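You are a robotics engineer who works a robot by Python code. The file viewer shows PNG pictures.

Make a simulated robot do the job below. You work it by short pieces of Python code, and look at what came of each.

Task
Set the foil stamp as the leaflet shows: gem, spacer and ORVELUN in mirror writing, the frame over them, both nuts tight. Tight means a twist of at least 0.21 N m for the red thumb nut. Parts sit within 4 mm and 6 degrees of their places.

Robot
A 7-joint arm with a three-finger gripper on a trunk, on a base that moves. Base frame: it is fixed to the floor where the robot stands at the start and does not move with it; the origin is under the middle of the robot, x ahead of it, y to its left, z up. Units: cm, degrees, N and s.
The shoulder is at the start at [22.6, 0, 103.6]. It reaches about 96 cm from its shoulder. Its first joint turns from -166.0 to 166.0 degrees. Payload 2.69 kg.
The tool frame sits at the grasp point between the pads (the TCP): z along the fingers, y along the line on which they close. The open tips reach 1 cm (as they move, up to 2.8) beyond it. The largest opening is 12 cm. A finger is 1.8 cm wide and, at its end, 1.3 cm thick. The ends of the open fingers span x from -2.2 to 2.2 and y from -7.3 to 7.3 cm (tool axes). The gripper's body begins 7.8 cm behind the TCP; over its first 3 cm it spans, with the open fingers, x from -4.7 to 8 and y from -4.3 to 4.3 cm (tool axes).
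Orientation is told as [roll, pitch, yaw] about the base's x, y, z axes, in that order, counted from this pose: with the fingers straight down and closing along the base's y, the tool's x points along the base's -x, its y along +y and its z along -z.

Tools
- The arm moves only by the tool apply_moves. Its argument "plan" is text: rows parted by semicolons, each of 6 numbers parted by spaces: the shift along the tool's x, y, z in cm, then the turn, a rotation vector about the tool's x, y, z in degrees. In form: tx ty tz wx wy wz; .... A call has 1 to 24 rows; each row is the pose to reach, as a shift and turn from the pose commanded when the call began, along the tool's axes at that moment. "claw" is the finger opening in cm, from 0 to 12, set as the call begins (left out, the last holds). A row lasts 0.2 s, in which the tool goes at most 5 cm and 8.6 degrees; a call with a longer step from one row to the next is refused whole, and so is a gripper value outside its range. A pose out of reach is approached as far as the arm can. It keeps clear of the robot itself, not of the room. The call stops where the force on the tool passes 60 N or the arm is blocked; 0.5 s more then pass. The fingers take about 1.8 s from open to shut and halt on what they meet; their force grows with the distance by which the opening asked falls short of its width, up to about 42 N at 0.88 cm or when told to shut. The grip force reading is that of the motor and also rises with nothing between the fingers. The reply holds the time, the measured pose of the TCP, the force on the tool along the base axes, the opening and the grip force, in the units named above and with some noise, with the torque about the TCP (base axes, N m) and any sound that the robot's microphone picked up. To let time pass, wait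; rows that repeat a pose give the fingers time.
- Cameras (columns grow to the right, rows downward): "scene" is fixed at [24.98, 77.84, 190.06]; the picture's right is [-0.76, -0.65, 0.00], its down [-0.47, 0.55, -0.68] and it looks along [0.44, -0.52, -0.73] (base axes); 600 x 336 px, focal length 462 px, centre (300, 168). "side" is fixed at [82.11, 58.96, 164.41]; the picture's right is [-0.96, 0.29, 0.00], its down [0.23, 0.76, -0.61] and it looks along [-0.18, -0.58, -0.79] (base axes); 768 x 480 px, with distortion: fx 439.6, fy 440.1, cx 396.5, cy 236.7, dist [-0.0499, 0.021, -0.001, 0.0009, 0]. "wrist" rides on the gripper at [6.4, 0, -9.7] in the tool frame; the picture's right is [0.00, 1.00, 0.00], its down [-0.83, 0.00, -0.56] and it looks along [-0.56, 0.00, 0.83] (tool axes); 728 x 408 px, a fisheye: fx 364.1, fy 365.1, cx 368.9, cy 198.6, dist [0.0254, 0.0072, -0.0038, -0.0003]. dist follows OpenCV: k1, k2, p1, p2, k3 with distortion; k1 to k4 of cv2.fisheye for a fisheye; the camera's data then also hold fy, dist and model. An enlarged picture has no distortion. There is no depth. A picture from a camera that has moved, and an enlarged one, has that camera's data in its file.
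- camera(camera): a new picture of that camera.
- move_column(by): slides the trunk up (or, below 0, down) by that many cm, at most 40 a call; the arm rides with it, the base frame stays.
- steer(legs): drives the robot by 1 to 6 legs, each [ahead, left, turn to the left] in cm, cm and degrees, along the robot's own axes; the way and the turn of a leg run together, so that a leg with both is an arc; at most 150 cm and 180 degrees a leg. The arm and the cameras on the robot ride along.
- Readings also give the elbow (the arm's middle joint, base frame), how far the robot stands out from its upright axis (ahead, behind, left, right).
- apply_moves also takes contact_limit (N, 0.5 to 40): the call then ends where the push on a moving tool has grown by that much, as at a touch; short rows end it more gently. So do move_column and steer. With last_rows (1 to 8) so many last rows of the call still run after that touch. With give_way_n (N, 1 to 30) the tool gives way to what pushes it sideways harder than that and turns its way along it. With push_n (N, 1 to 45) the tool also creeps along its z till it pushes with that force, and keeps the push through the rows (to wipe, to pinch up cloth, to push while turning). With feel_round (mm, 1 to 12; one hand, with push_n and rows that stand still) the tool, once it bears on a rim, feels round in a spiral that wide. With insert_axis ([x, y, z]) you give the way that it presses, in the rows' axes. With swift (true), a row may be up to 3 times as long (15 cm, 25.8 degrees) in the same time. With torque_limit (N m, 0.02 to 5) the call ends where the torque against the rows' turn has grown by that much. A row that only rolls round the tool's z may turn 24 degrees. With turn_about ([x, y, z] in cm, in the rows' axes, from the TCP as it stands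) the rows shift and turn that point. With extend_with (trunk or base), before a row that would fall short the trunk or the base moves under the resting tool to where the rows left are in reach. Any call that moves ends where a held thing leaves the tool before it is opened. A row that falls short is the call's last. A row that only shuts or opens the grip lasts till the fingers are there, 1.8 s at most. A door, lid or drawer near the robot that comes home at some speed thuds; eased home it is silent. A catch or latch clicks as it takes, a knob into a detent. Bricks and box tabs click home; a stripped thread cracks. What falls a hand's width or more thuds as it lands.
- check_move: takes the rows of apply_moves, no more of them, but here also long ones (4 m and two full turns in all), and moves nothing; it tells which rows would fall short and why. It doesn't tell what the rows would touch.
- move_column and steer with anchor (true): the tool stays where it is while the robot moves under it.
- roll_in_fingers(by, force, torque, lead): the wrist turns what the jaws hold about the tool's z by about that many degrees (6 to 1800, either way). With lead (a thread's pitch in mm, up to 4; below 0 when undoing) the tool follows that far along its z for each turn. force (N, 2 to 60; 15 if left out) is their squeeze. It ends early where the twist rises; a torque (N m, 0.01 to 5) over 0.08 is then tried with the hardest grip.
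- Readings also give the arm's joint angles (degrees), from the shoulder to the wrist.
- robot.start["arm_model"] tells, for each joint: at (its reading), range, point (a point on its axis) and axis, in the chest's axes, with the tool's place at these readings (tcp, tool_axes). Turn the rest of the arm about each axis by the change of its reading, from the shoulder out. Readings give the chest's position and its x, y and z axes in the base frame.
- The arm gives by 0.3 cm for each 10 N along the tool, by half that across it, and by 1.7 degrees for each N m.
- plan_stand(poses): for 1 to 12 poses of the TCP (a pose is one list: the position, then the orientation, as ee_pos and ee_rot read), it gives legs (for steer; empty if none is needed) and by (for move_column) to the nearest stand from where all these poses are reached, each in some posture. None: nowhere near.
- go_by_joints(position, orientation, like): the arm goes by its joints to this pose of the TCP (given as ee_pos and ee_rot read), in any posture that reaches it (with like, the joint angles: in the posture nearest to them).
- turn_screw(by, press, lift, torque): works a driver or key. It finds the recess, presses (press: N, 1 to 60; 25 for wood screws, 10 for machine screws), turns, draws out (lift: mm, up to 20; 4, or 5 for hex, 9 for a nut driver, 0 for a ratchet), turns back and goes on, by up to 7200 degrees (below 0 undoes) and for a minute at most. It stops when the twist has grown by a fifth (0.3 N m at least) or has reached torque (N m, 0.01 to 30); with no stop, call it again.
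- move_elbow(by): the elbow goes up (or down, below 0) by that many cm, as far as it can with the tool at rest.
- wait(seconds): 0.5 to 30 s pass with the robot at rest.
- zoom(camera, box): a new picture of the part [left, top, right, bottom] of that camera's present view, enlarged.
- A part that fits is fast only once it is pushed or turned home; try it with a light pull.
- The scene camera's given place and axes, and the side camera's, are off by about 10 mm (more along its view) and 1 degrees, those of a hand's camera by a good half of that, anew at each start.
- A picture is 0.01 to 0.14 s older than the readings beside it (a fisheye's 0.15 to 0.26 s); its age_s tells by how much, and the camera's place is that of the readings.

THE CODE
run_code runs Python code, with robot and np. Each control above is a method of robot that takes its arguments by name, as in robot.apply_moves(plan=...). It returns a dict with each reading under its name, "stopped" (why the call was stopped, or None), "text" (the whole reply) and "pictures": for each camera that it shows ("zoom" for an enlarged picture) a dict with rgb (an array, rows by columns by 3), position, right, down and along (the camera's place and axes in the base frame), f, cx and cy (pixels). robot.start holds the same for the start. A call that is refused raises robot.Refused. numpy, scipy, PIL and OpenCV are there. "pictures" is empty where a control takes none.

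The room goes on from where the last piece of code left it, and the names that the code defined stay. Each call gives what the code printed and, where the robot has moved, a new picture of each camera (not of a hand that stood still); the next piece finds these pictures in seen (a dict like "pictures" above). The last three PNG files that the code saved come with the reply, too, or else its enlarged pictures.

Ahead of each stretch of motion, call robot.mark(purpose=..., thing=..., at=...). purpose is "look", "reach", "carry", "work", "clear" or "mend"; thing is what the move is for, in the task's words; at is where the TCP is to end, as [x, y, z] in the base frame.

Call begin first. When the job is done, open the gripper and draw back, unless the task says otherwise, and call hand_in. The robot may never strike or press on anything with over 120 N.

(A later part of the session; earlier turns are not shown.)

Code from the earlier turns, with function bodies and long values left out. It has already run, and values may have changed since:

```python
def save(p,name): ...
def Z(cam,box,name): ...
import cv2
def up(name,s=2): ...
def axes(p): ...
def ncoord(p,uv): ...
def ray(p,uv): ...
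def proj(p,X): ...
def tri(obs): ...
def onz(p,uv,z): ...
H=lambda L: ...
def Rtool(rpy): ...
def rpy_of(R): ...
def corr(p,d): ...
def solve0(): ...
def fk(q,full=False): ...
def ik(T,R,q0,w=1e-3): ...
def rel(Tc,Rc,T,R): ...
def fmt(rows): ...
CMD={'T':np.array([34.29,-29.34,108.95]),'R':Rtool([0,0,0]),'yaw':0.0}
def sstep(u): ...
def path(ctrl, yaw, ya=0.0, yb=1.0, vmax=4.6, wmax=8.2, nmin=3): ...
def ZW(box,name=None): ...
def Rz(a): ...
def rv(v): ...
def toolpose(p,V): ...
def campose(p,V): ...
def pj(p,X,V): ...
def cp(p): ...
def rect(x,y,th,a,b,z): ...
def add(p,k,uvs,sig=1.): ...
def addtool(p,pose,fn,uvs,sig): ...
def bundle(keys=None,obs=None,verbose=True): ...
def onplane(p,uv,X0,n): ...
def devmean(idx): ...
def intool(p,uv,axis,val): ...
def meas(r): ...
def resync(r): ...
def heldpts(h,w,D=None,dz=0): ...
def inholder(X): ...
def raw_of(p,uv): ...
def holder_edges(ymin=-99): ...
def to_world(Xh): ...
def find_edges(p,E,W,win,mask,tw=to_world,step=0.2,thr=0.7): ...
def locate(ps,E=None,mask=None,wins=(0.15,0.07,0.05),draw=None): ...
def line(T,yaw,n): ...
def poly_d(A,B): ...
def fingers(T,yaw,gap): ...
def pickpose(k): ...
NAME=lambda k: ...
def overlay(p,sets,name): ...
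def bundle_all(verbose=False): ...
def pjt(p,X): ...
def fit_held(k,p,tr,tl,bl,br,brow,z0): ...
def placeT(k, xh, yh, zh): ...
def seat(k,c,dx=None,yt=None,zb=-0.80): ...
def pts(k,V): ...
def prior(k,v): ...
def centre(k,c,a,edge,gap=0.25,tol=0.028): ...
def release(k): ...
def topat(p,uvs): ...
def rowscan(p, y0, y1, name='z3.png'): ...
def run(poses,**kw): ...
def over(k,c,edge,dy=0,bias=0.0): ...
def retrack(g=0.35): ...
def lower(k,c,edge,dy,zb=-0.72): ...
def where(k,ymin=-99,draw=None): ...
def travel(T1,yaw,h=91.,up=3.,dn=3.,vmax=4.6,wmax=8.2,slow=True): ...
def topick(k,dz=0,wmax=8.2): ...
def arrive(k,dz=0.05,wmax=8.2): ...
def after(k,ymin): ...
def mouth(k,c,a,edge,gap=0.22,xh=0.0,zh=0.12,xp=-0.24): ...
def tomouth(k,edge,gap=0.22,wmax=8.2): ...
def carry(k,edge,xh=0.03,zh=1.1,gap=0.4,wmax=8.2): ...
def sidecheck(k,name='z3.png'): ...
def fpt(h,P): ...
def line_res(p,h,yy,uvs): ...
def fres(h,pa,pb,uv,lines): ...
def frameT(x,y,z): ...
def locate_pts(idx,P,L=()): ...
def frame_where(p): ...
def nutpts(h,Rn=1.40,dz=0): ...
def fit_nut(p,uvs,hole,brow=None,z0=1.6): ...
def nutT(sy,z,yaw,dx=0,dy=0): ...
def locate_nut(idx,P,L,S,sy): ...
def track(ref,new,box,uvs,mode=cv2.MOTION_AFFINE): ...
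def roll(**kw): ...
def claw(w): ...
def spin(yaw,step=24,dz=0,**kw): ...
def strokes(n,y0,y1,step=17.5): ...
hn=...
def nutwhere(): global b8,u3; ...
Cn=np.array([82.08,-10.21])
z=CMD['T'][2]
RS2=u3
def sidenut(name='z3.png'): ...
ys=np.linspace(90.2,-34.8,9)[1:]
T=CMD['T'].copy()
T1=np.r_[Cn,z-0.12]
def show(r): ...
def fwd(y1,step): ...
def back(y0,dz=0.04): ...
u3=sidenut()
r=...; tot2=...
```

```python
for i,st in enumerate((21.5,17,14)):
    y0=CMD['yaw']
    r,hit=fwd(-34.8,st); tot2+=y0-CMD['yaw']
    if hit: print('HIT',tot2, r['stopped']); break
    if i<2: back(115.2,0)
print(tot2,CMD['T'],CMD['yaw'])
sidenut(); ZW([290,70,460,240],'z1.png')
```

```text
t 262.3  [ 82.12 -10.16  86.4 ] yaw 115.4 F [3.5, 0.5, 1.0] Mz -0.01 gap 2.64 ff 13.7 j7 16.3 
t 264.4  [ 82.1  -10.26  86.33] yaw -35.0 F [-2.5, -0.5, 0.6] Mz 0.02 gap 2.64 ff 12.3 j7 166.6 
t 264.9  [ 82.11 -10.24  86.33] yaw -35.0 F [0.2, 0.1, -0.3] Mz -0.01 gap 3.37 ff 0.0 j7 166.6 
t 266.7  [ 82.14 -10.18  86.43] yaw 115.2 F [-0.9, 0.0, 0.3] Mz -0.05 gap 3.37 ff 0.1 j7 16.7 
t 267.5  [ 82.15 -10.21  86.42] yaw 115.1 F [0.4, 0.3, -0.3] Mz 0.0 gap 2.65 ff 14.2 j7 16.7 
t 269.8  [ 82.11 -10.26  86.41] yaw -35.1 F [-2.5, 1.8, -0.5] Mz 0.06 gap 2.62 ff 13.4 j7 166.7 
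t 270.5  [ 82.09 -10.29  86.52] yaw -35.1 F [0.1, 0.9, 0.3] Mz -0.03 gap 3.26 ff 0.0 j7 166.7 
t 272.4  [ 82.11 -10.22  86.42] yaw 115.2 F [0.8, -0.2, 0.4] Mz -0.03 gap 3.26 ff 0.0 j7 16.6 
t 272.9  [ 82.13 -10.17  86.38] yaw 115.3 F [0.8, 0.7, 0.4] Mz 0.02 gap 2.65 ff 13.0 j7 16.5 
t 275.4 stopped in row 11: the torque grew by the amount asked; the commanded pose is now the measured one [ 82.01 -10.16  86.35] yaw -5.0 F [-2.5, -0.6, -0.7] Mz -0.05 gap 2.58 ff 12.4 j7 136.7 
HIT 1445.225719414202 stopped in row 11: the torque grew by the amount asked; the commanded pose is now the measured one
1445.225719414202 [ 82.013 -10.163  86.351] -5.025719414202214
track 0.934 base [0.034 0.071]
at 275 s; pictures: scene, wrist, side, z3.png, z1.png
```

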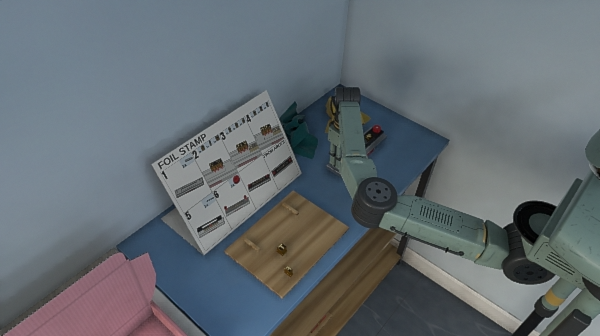

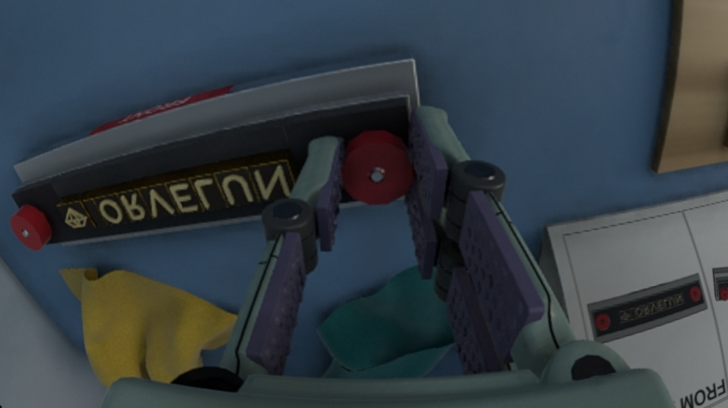

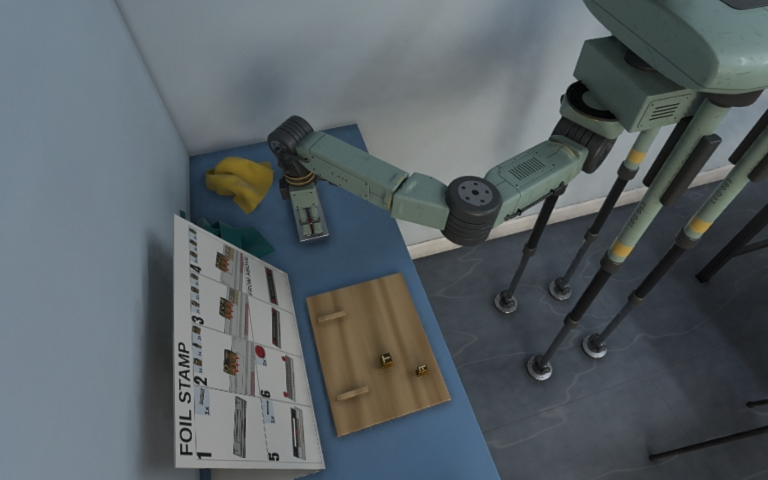

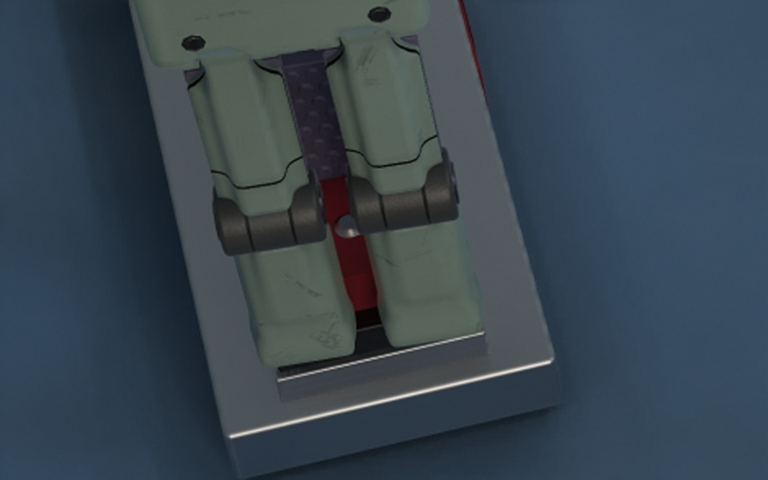

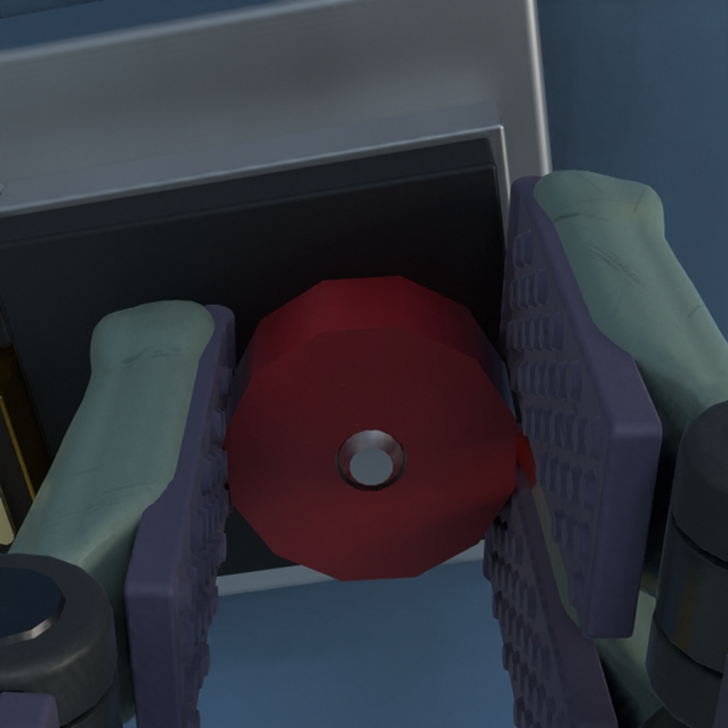

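```python
claw(1.6)
r=spin(CMD['yaw']-20,step=2.0,torque_limit=0.5)
print(r['text'])
sidenut(); ZW([290,70,460,240],'z1.png')
```

```text
t 276.2  [ 82.01 -10.17  86.4 ] yaw -4.9 F [-0.4, -0.6, 0.9] Mz 0.0 gap 2.58 ff 39.4 j7 136.6 
t 278.9  [ 82.03 -10.09  86.38] yaw -24.6 F [-5.1, 0.2, 0.5] Mz 0.24 gap 2.58 ff 38.9 j7 156.5 
t: 278.9
ee_pos: [81.98, -10.03, 86.45]
ee_rot: [-0.3, 0.2, -24.6]
contact_force: [-5.1, 0.2, 0.5]
moment: [-0.04, 0.01, 0.24]
finger_gap: 2.58
finger_force: 38.9
joint angles: [-29.1, 95.5, 87.0, 76.9, 84.9, 94.2, 156.5]
elbow: [55.85, 14.26, 106.82]
joints allow a turn about the tool's z of: [10.0, -330.0]
trunk travel left (down, up): [-61.1, 0.3]
robot x, y, heading: [-0.05, 0.31, -0.3]
stands out: [87.3, 30.6, 30.6, 30.6]
chest position: [12.63, -0.01, 103.35]
chest axes: [[1.0, 0.0, 0.0003], [0.0, 1.0, 0.0], [-0.0003, 0.0, 1.0]]
track 0.970 base [-0.568  0.2  ]
at 279 s; pictures: scene, wrist, side, z3.png, z1.png
```

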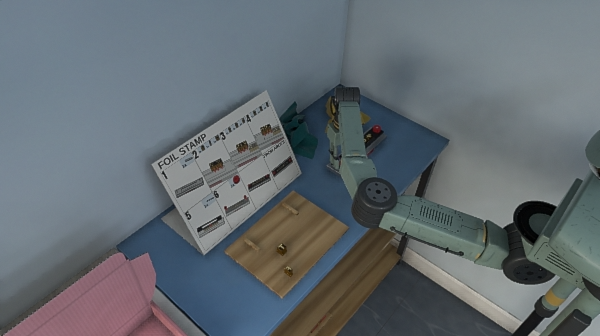

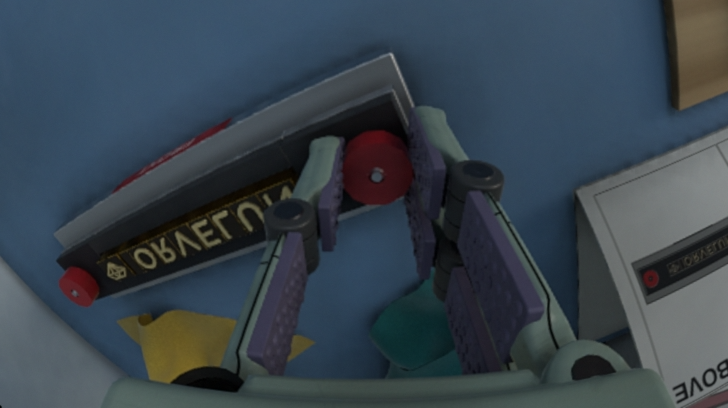

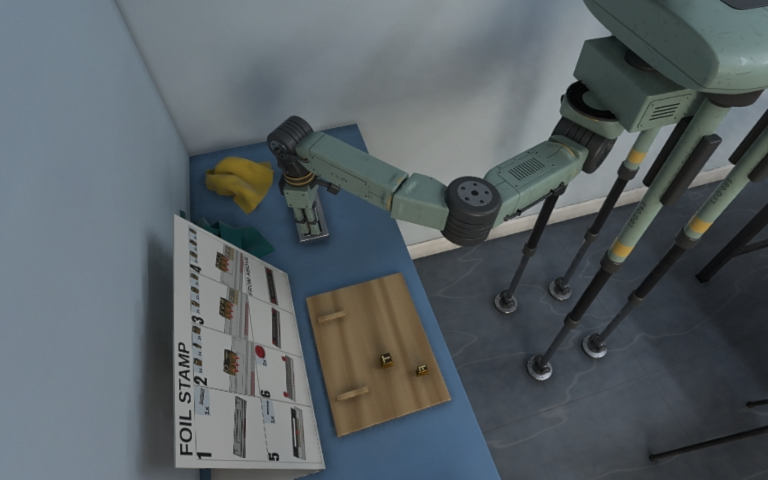

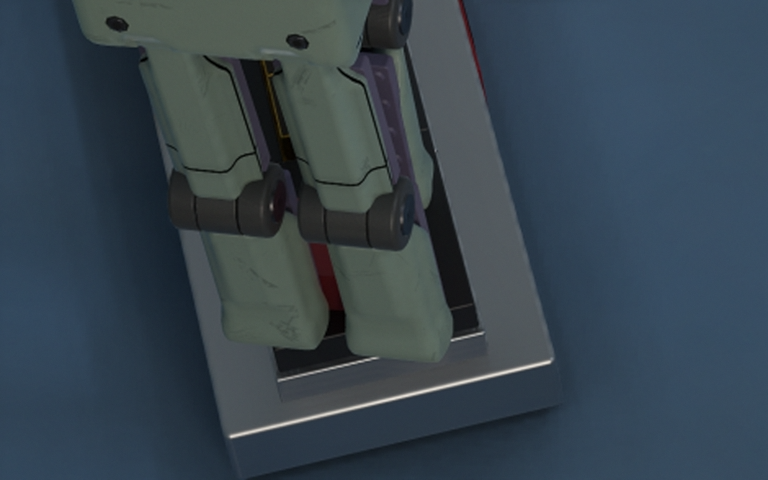

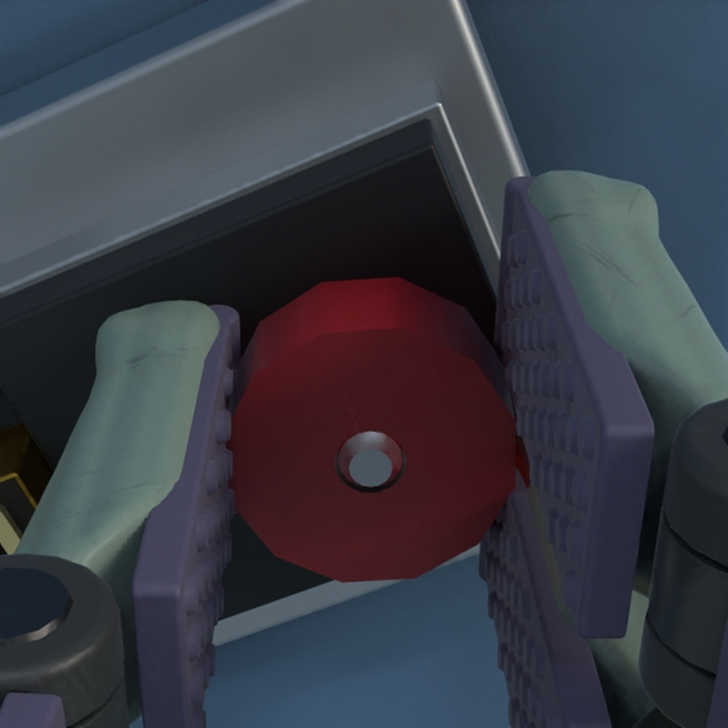

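```python
r=spin(-34.8,step=1.7)
print(r['text'])
ZW([290,70,460,240],'z1.png')
ms=[]
for i in range(6):
    c=robot.camera(camera='scene')
    if 'moment' in c: ms.append(c['moment'][2])
print(ms)
```

```text
t 280.3  [ 82.02 -10.06  86.36] yaw -33.6 F [-3.7, 1.3, 0.2] Mz 0.43 gap 2.58 ff 38.9 j7 165.5 
t: 280.3
ee_pos: [81.98, -10.01, 86.45]
ee_rot: [-0.4, 0.3, -33.7]
contact_force: [-3.7, 1.3, 0.2]
moment: [0.02, -0.04, 0.43]
finger_gap: 2.58
finger_force: 38.9
joint angles: [-29.0, 95.4, 86.9, 76.8, 85.1, 94.5, 165.5]
elbow: [55.65, 14.25, 107.1]
joints allow a turn about the tool's z of: [0.0, -340.0]
trunk travel left (down, up): [-61.1, 0.3]
robot x, y, heading: [-0.05, 0.31, -0.3]
stands out: [87.3, 30.6, 30.6, 30.6]
chest position: [12.66, 0.0, 103.34]
chest axes: [[1.0, 0.0002, -0.0001], [-0.0002, 1.0, 0.0], [0.0001, 0.0, 1.0]]
[]
at 280 s; pictures: scene, wrist, side, z1.png
```

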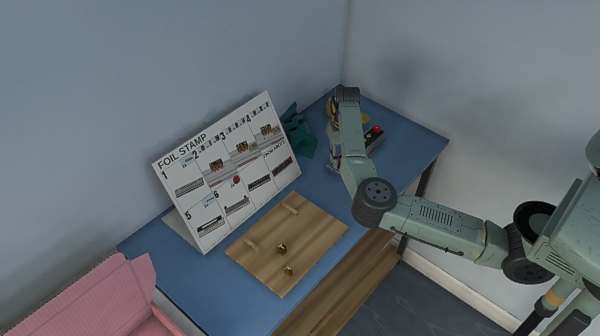

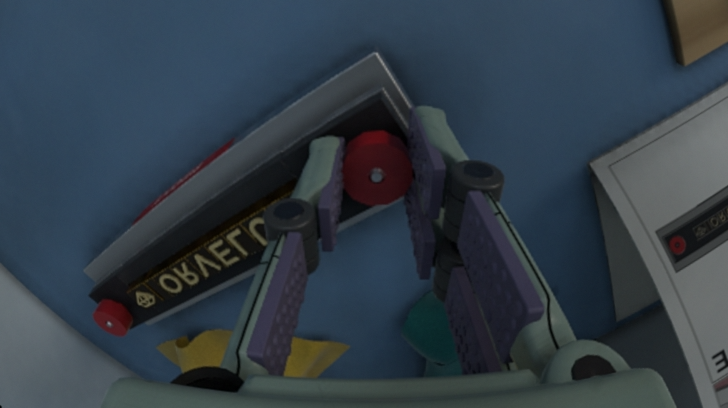

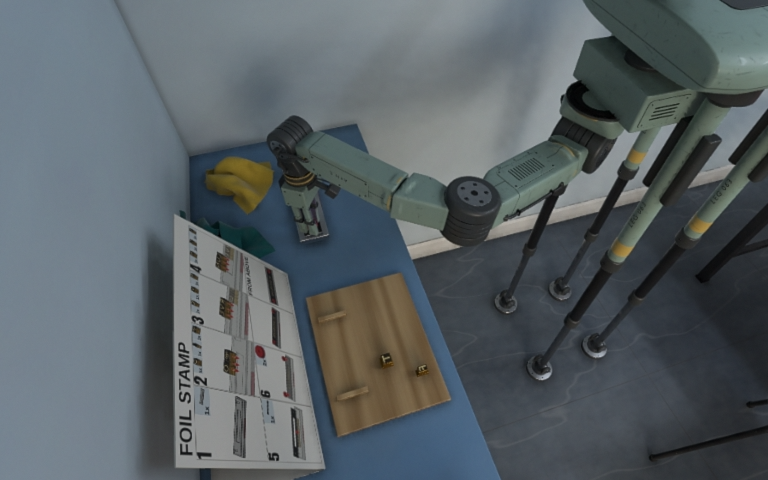

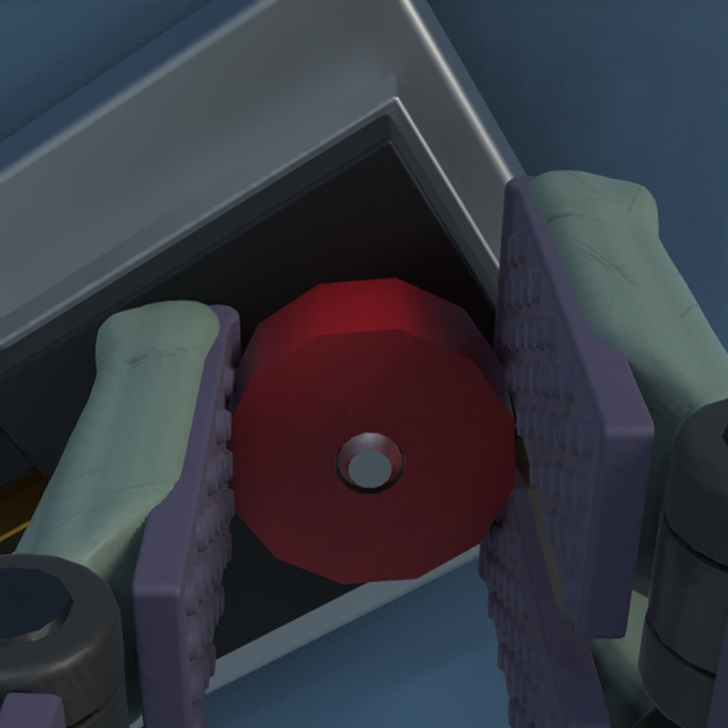

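```python
T=CMD['T'].copy()
P=path([T+[0,0,5],T+[-3,0,12],np.array([68.,-12.,103.])],0.)
for p in P: print(np.round(p[0],2),round(p[1],1))
rows=[rel(CMD['T'],CMD['R'],T_,Rtool([0,0,y])) for T_,y in P]
print(robot.check_move(plan=fmt(rows))['text'])
```

```text
[ 81.98 -10.16  87.82] -33.4
[ 81.68 -10.16  90.74] -29.7
[ 80.59 -10.16  94.66] -23.4
[ 77.97 -10.43  97.7 ] -16.4
[ 74.56 -10.94  99.88] -9.5
[ 71.32 -11.45 101.52] -4.1
[ 69.11 -11.82 102.52] -1.2
[ 68. -12. 103.] 0.0
every row is in reach
at 280 s; pictures: scene, wrist, side
```

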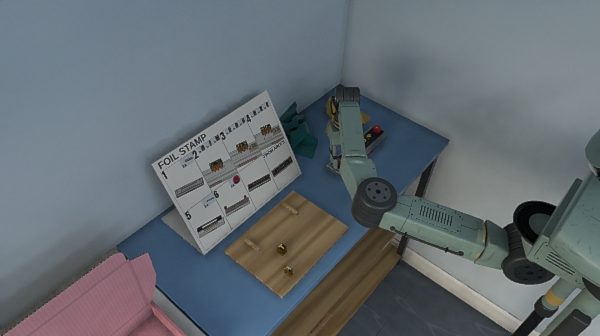

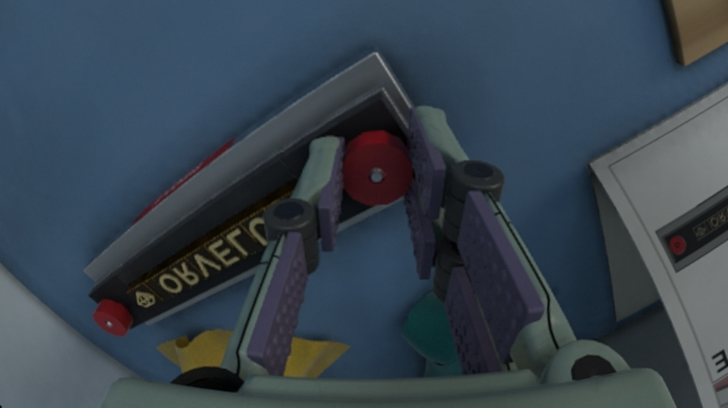

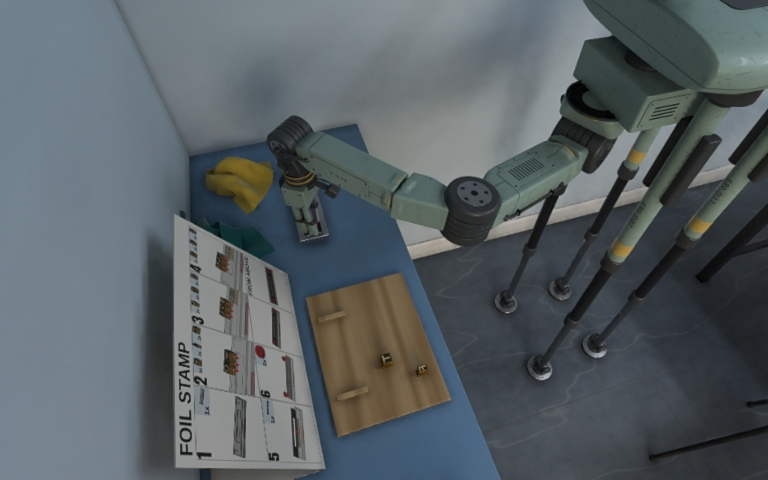

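```python
robot.mark(purpose='clear',thing='red thumb nut',at=[68,-12,103])
claw(3.6)
T=CMD['T'].copy()
r=run([(T+[0,0,1.2],CMD['yaw']),(T+[0,0,3.6],CMD['yaw']),(T+[-0.4,0,6.0],CMD['yaw']+3)])
assert not r['stopped']
r=run(path([T+[-3,0,12.5],np.array([68.,-12.,103.])],0.),claw=9)
print(r['text'])
Z('side',[268,152,348,248],'z3.png');Z('scene',[322,112,402,182],'z2.png');ZW([120,100,620,400],'z1.png')
```

```text
t 280.8  [ 82.07 -10.27  86.52] yaw -34.9 F [-0.2, 0.0, -0.6] Mz 0.03 gap 3.56 ff 0.0 j7 166.7 
t 282.0  [ 81.7  -10.14  92.5 ] yaw -31.9 F [-0.3, 0.1, -0.3] Mz 0.02 gap 3.56 ff 0.0 j7 164.0 
t 283.9  [ 68.01 -12.04 102.91] yaw 0.2 F [-0.7, -0.5, -0.6] Mz 0.03 gap 9.02 ff 0.0 j7 114.3 
t: 283.9
ee_pos: [68.0, -12.07, 102.84]
ee_rot: [-0.1, 0.1, 0.2]
contact_force: [-0.7, -0.5, -0.6]
moment: [0.01, 0.0, 0.03]
finger_gap: 9.02
finger_force: 0.0
joint angles: [-38.9, 110.6, 72.6, 98.4, 66.3, 102.9, 114.3]
elbow: [50.8, 18.41, 116.79]
joints allow a turn about the tool's z of: [60.0, -290.0]
trunk travel left (down, up): [-61.1, 0.3]
robot x, y, heading: [-0.05, 0.31, -0.3]
stands out: [72.9, 30.6, 30.6, 30.6]
chest position: [12.67, -0.01, 103.35]
chest axes: [[1.0, 0.0, -0.0001], [0.0, 1.0, 0.0], [0.0001, 0.0, 1.0]]
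at 284 s; pictures: scene, wrist, side, z3.png, z2.png, z1.png
```

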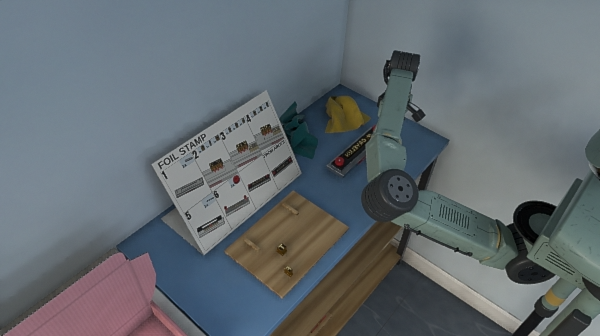

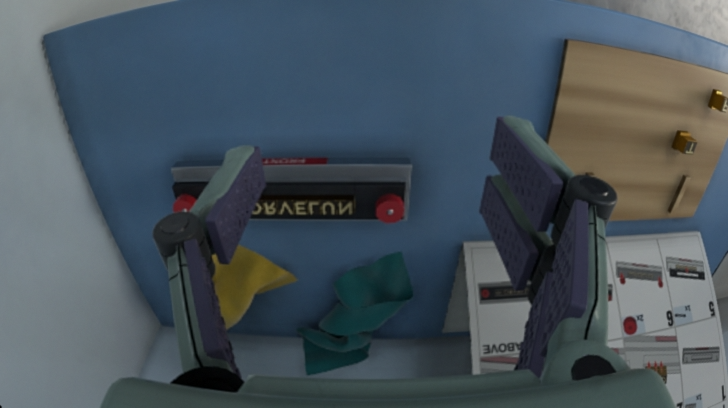

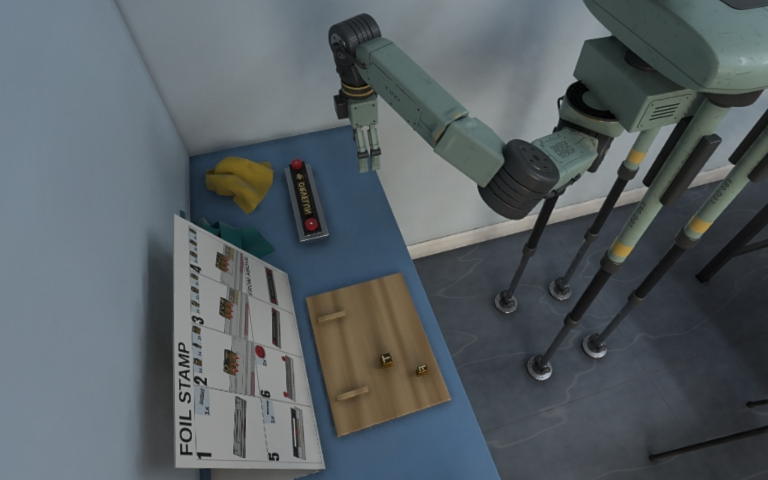

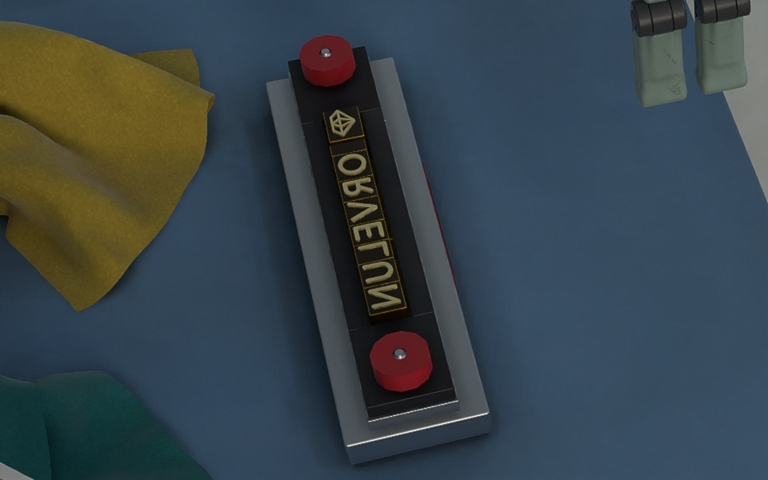

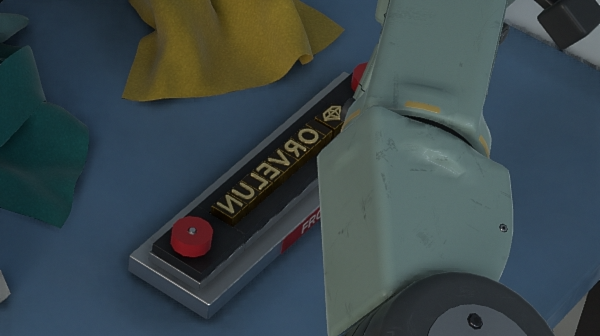

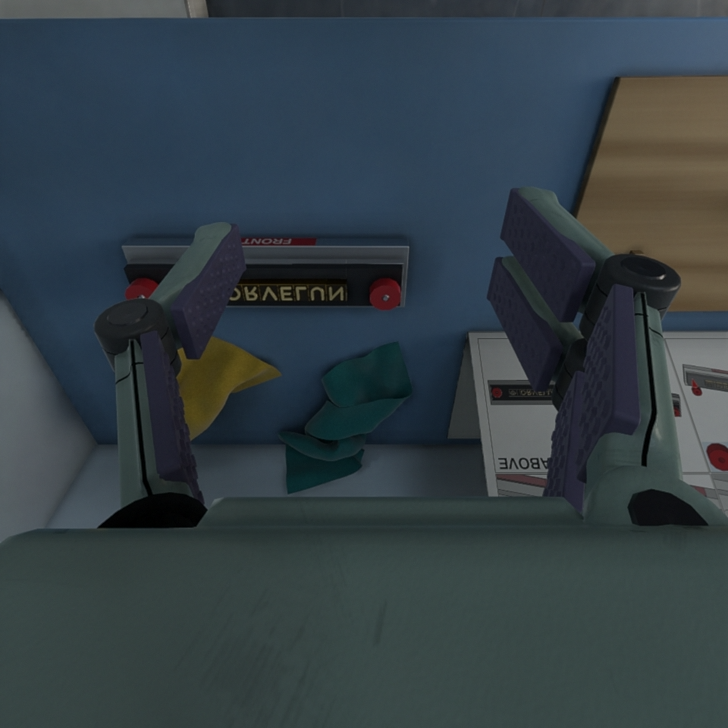

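```python
from PIL import Image
def rect(p,z,xr=(85.5,78.7),yr=(-7.0,-35.1),s=45):
    W=int(abs(yr[1]-yr[0])*s);H=int(abs(xr[1]-xr[0])*s)
    Y,X=np.meshgrid(np.linspace(*yr,W),np.linspace(*xr,H))
    D=np.stack([X,Y,np.full_like(X,z)],-1)-np.array(p['position'])
    a=D@np.array(p['along']);u=p['cx']+p['f']*(D@np.array(p['right']))/a;v=p['cy']+p['f']*(D@np.array(p['down']))/a
    return cv2.remap(p['rgb'],u.astype(np.float32),v.astype(np.float32),cv2.INTER_CUBIC)
a=robot.zoom(camera='side',box=[275,155,335,237])['pictures']['zoom']
Image.fromarray(rect(a,85.6,xr=(88,76),yr=(-4,-38),s=40)).save('f1.png')
b=robot.zoom(camera='scene',box=[255,140,305,185])['pictures']['zoom']
Image.fromarray(b['rgb']).resize((1200,672),Image.LANCZOS).save('f2.png')
c=robot.zoom(camera='wrist',box=[470,262,535,322])['pictures']['zoom']
Image.fromarray(c['rgb']).rotate(180).save('f3.png')
```

```text
at 284 s; pictures: f1.png, f2.png, f3.png
```

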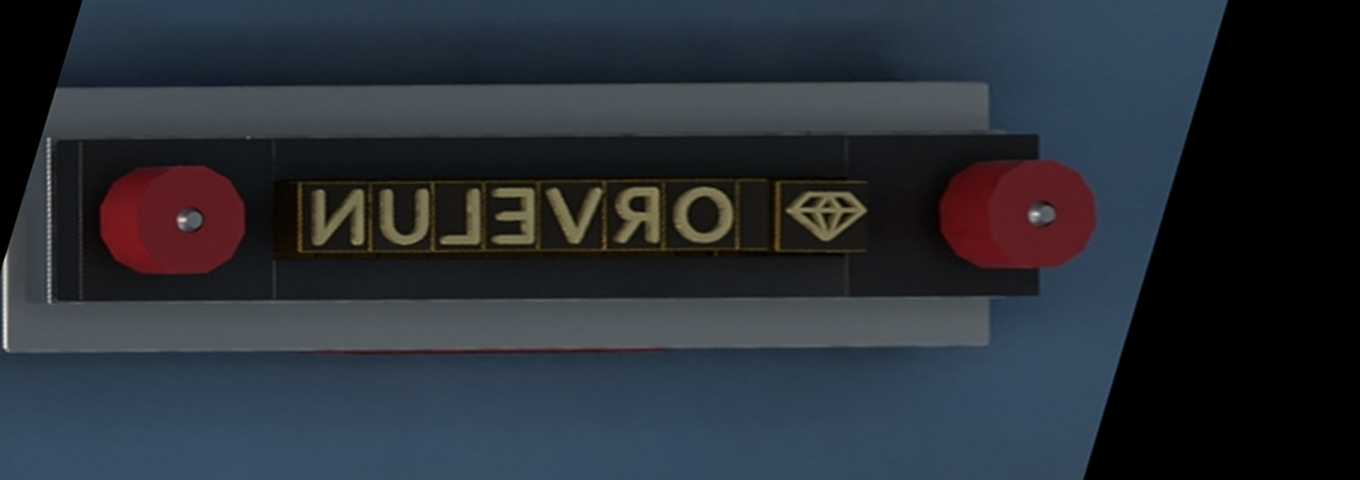

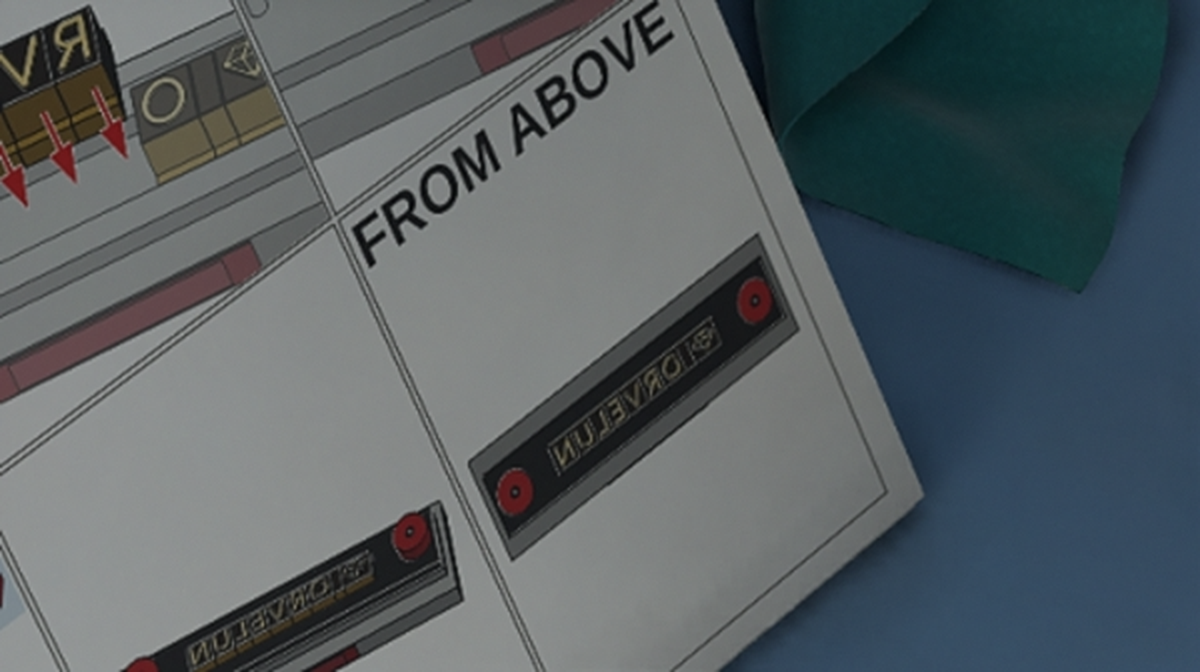

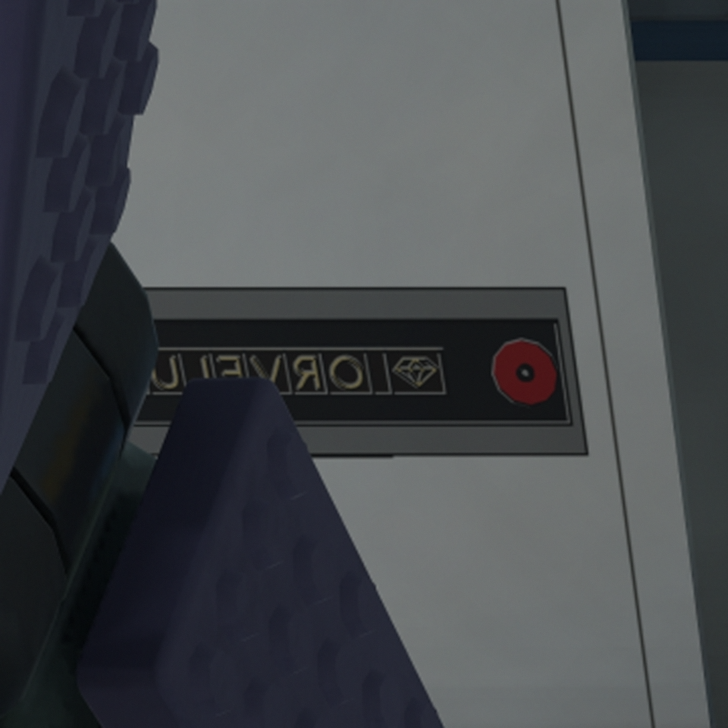

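Request:
hand_in()

```text
Handed in.
```

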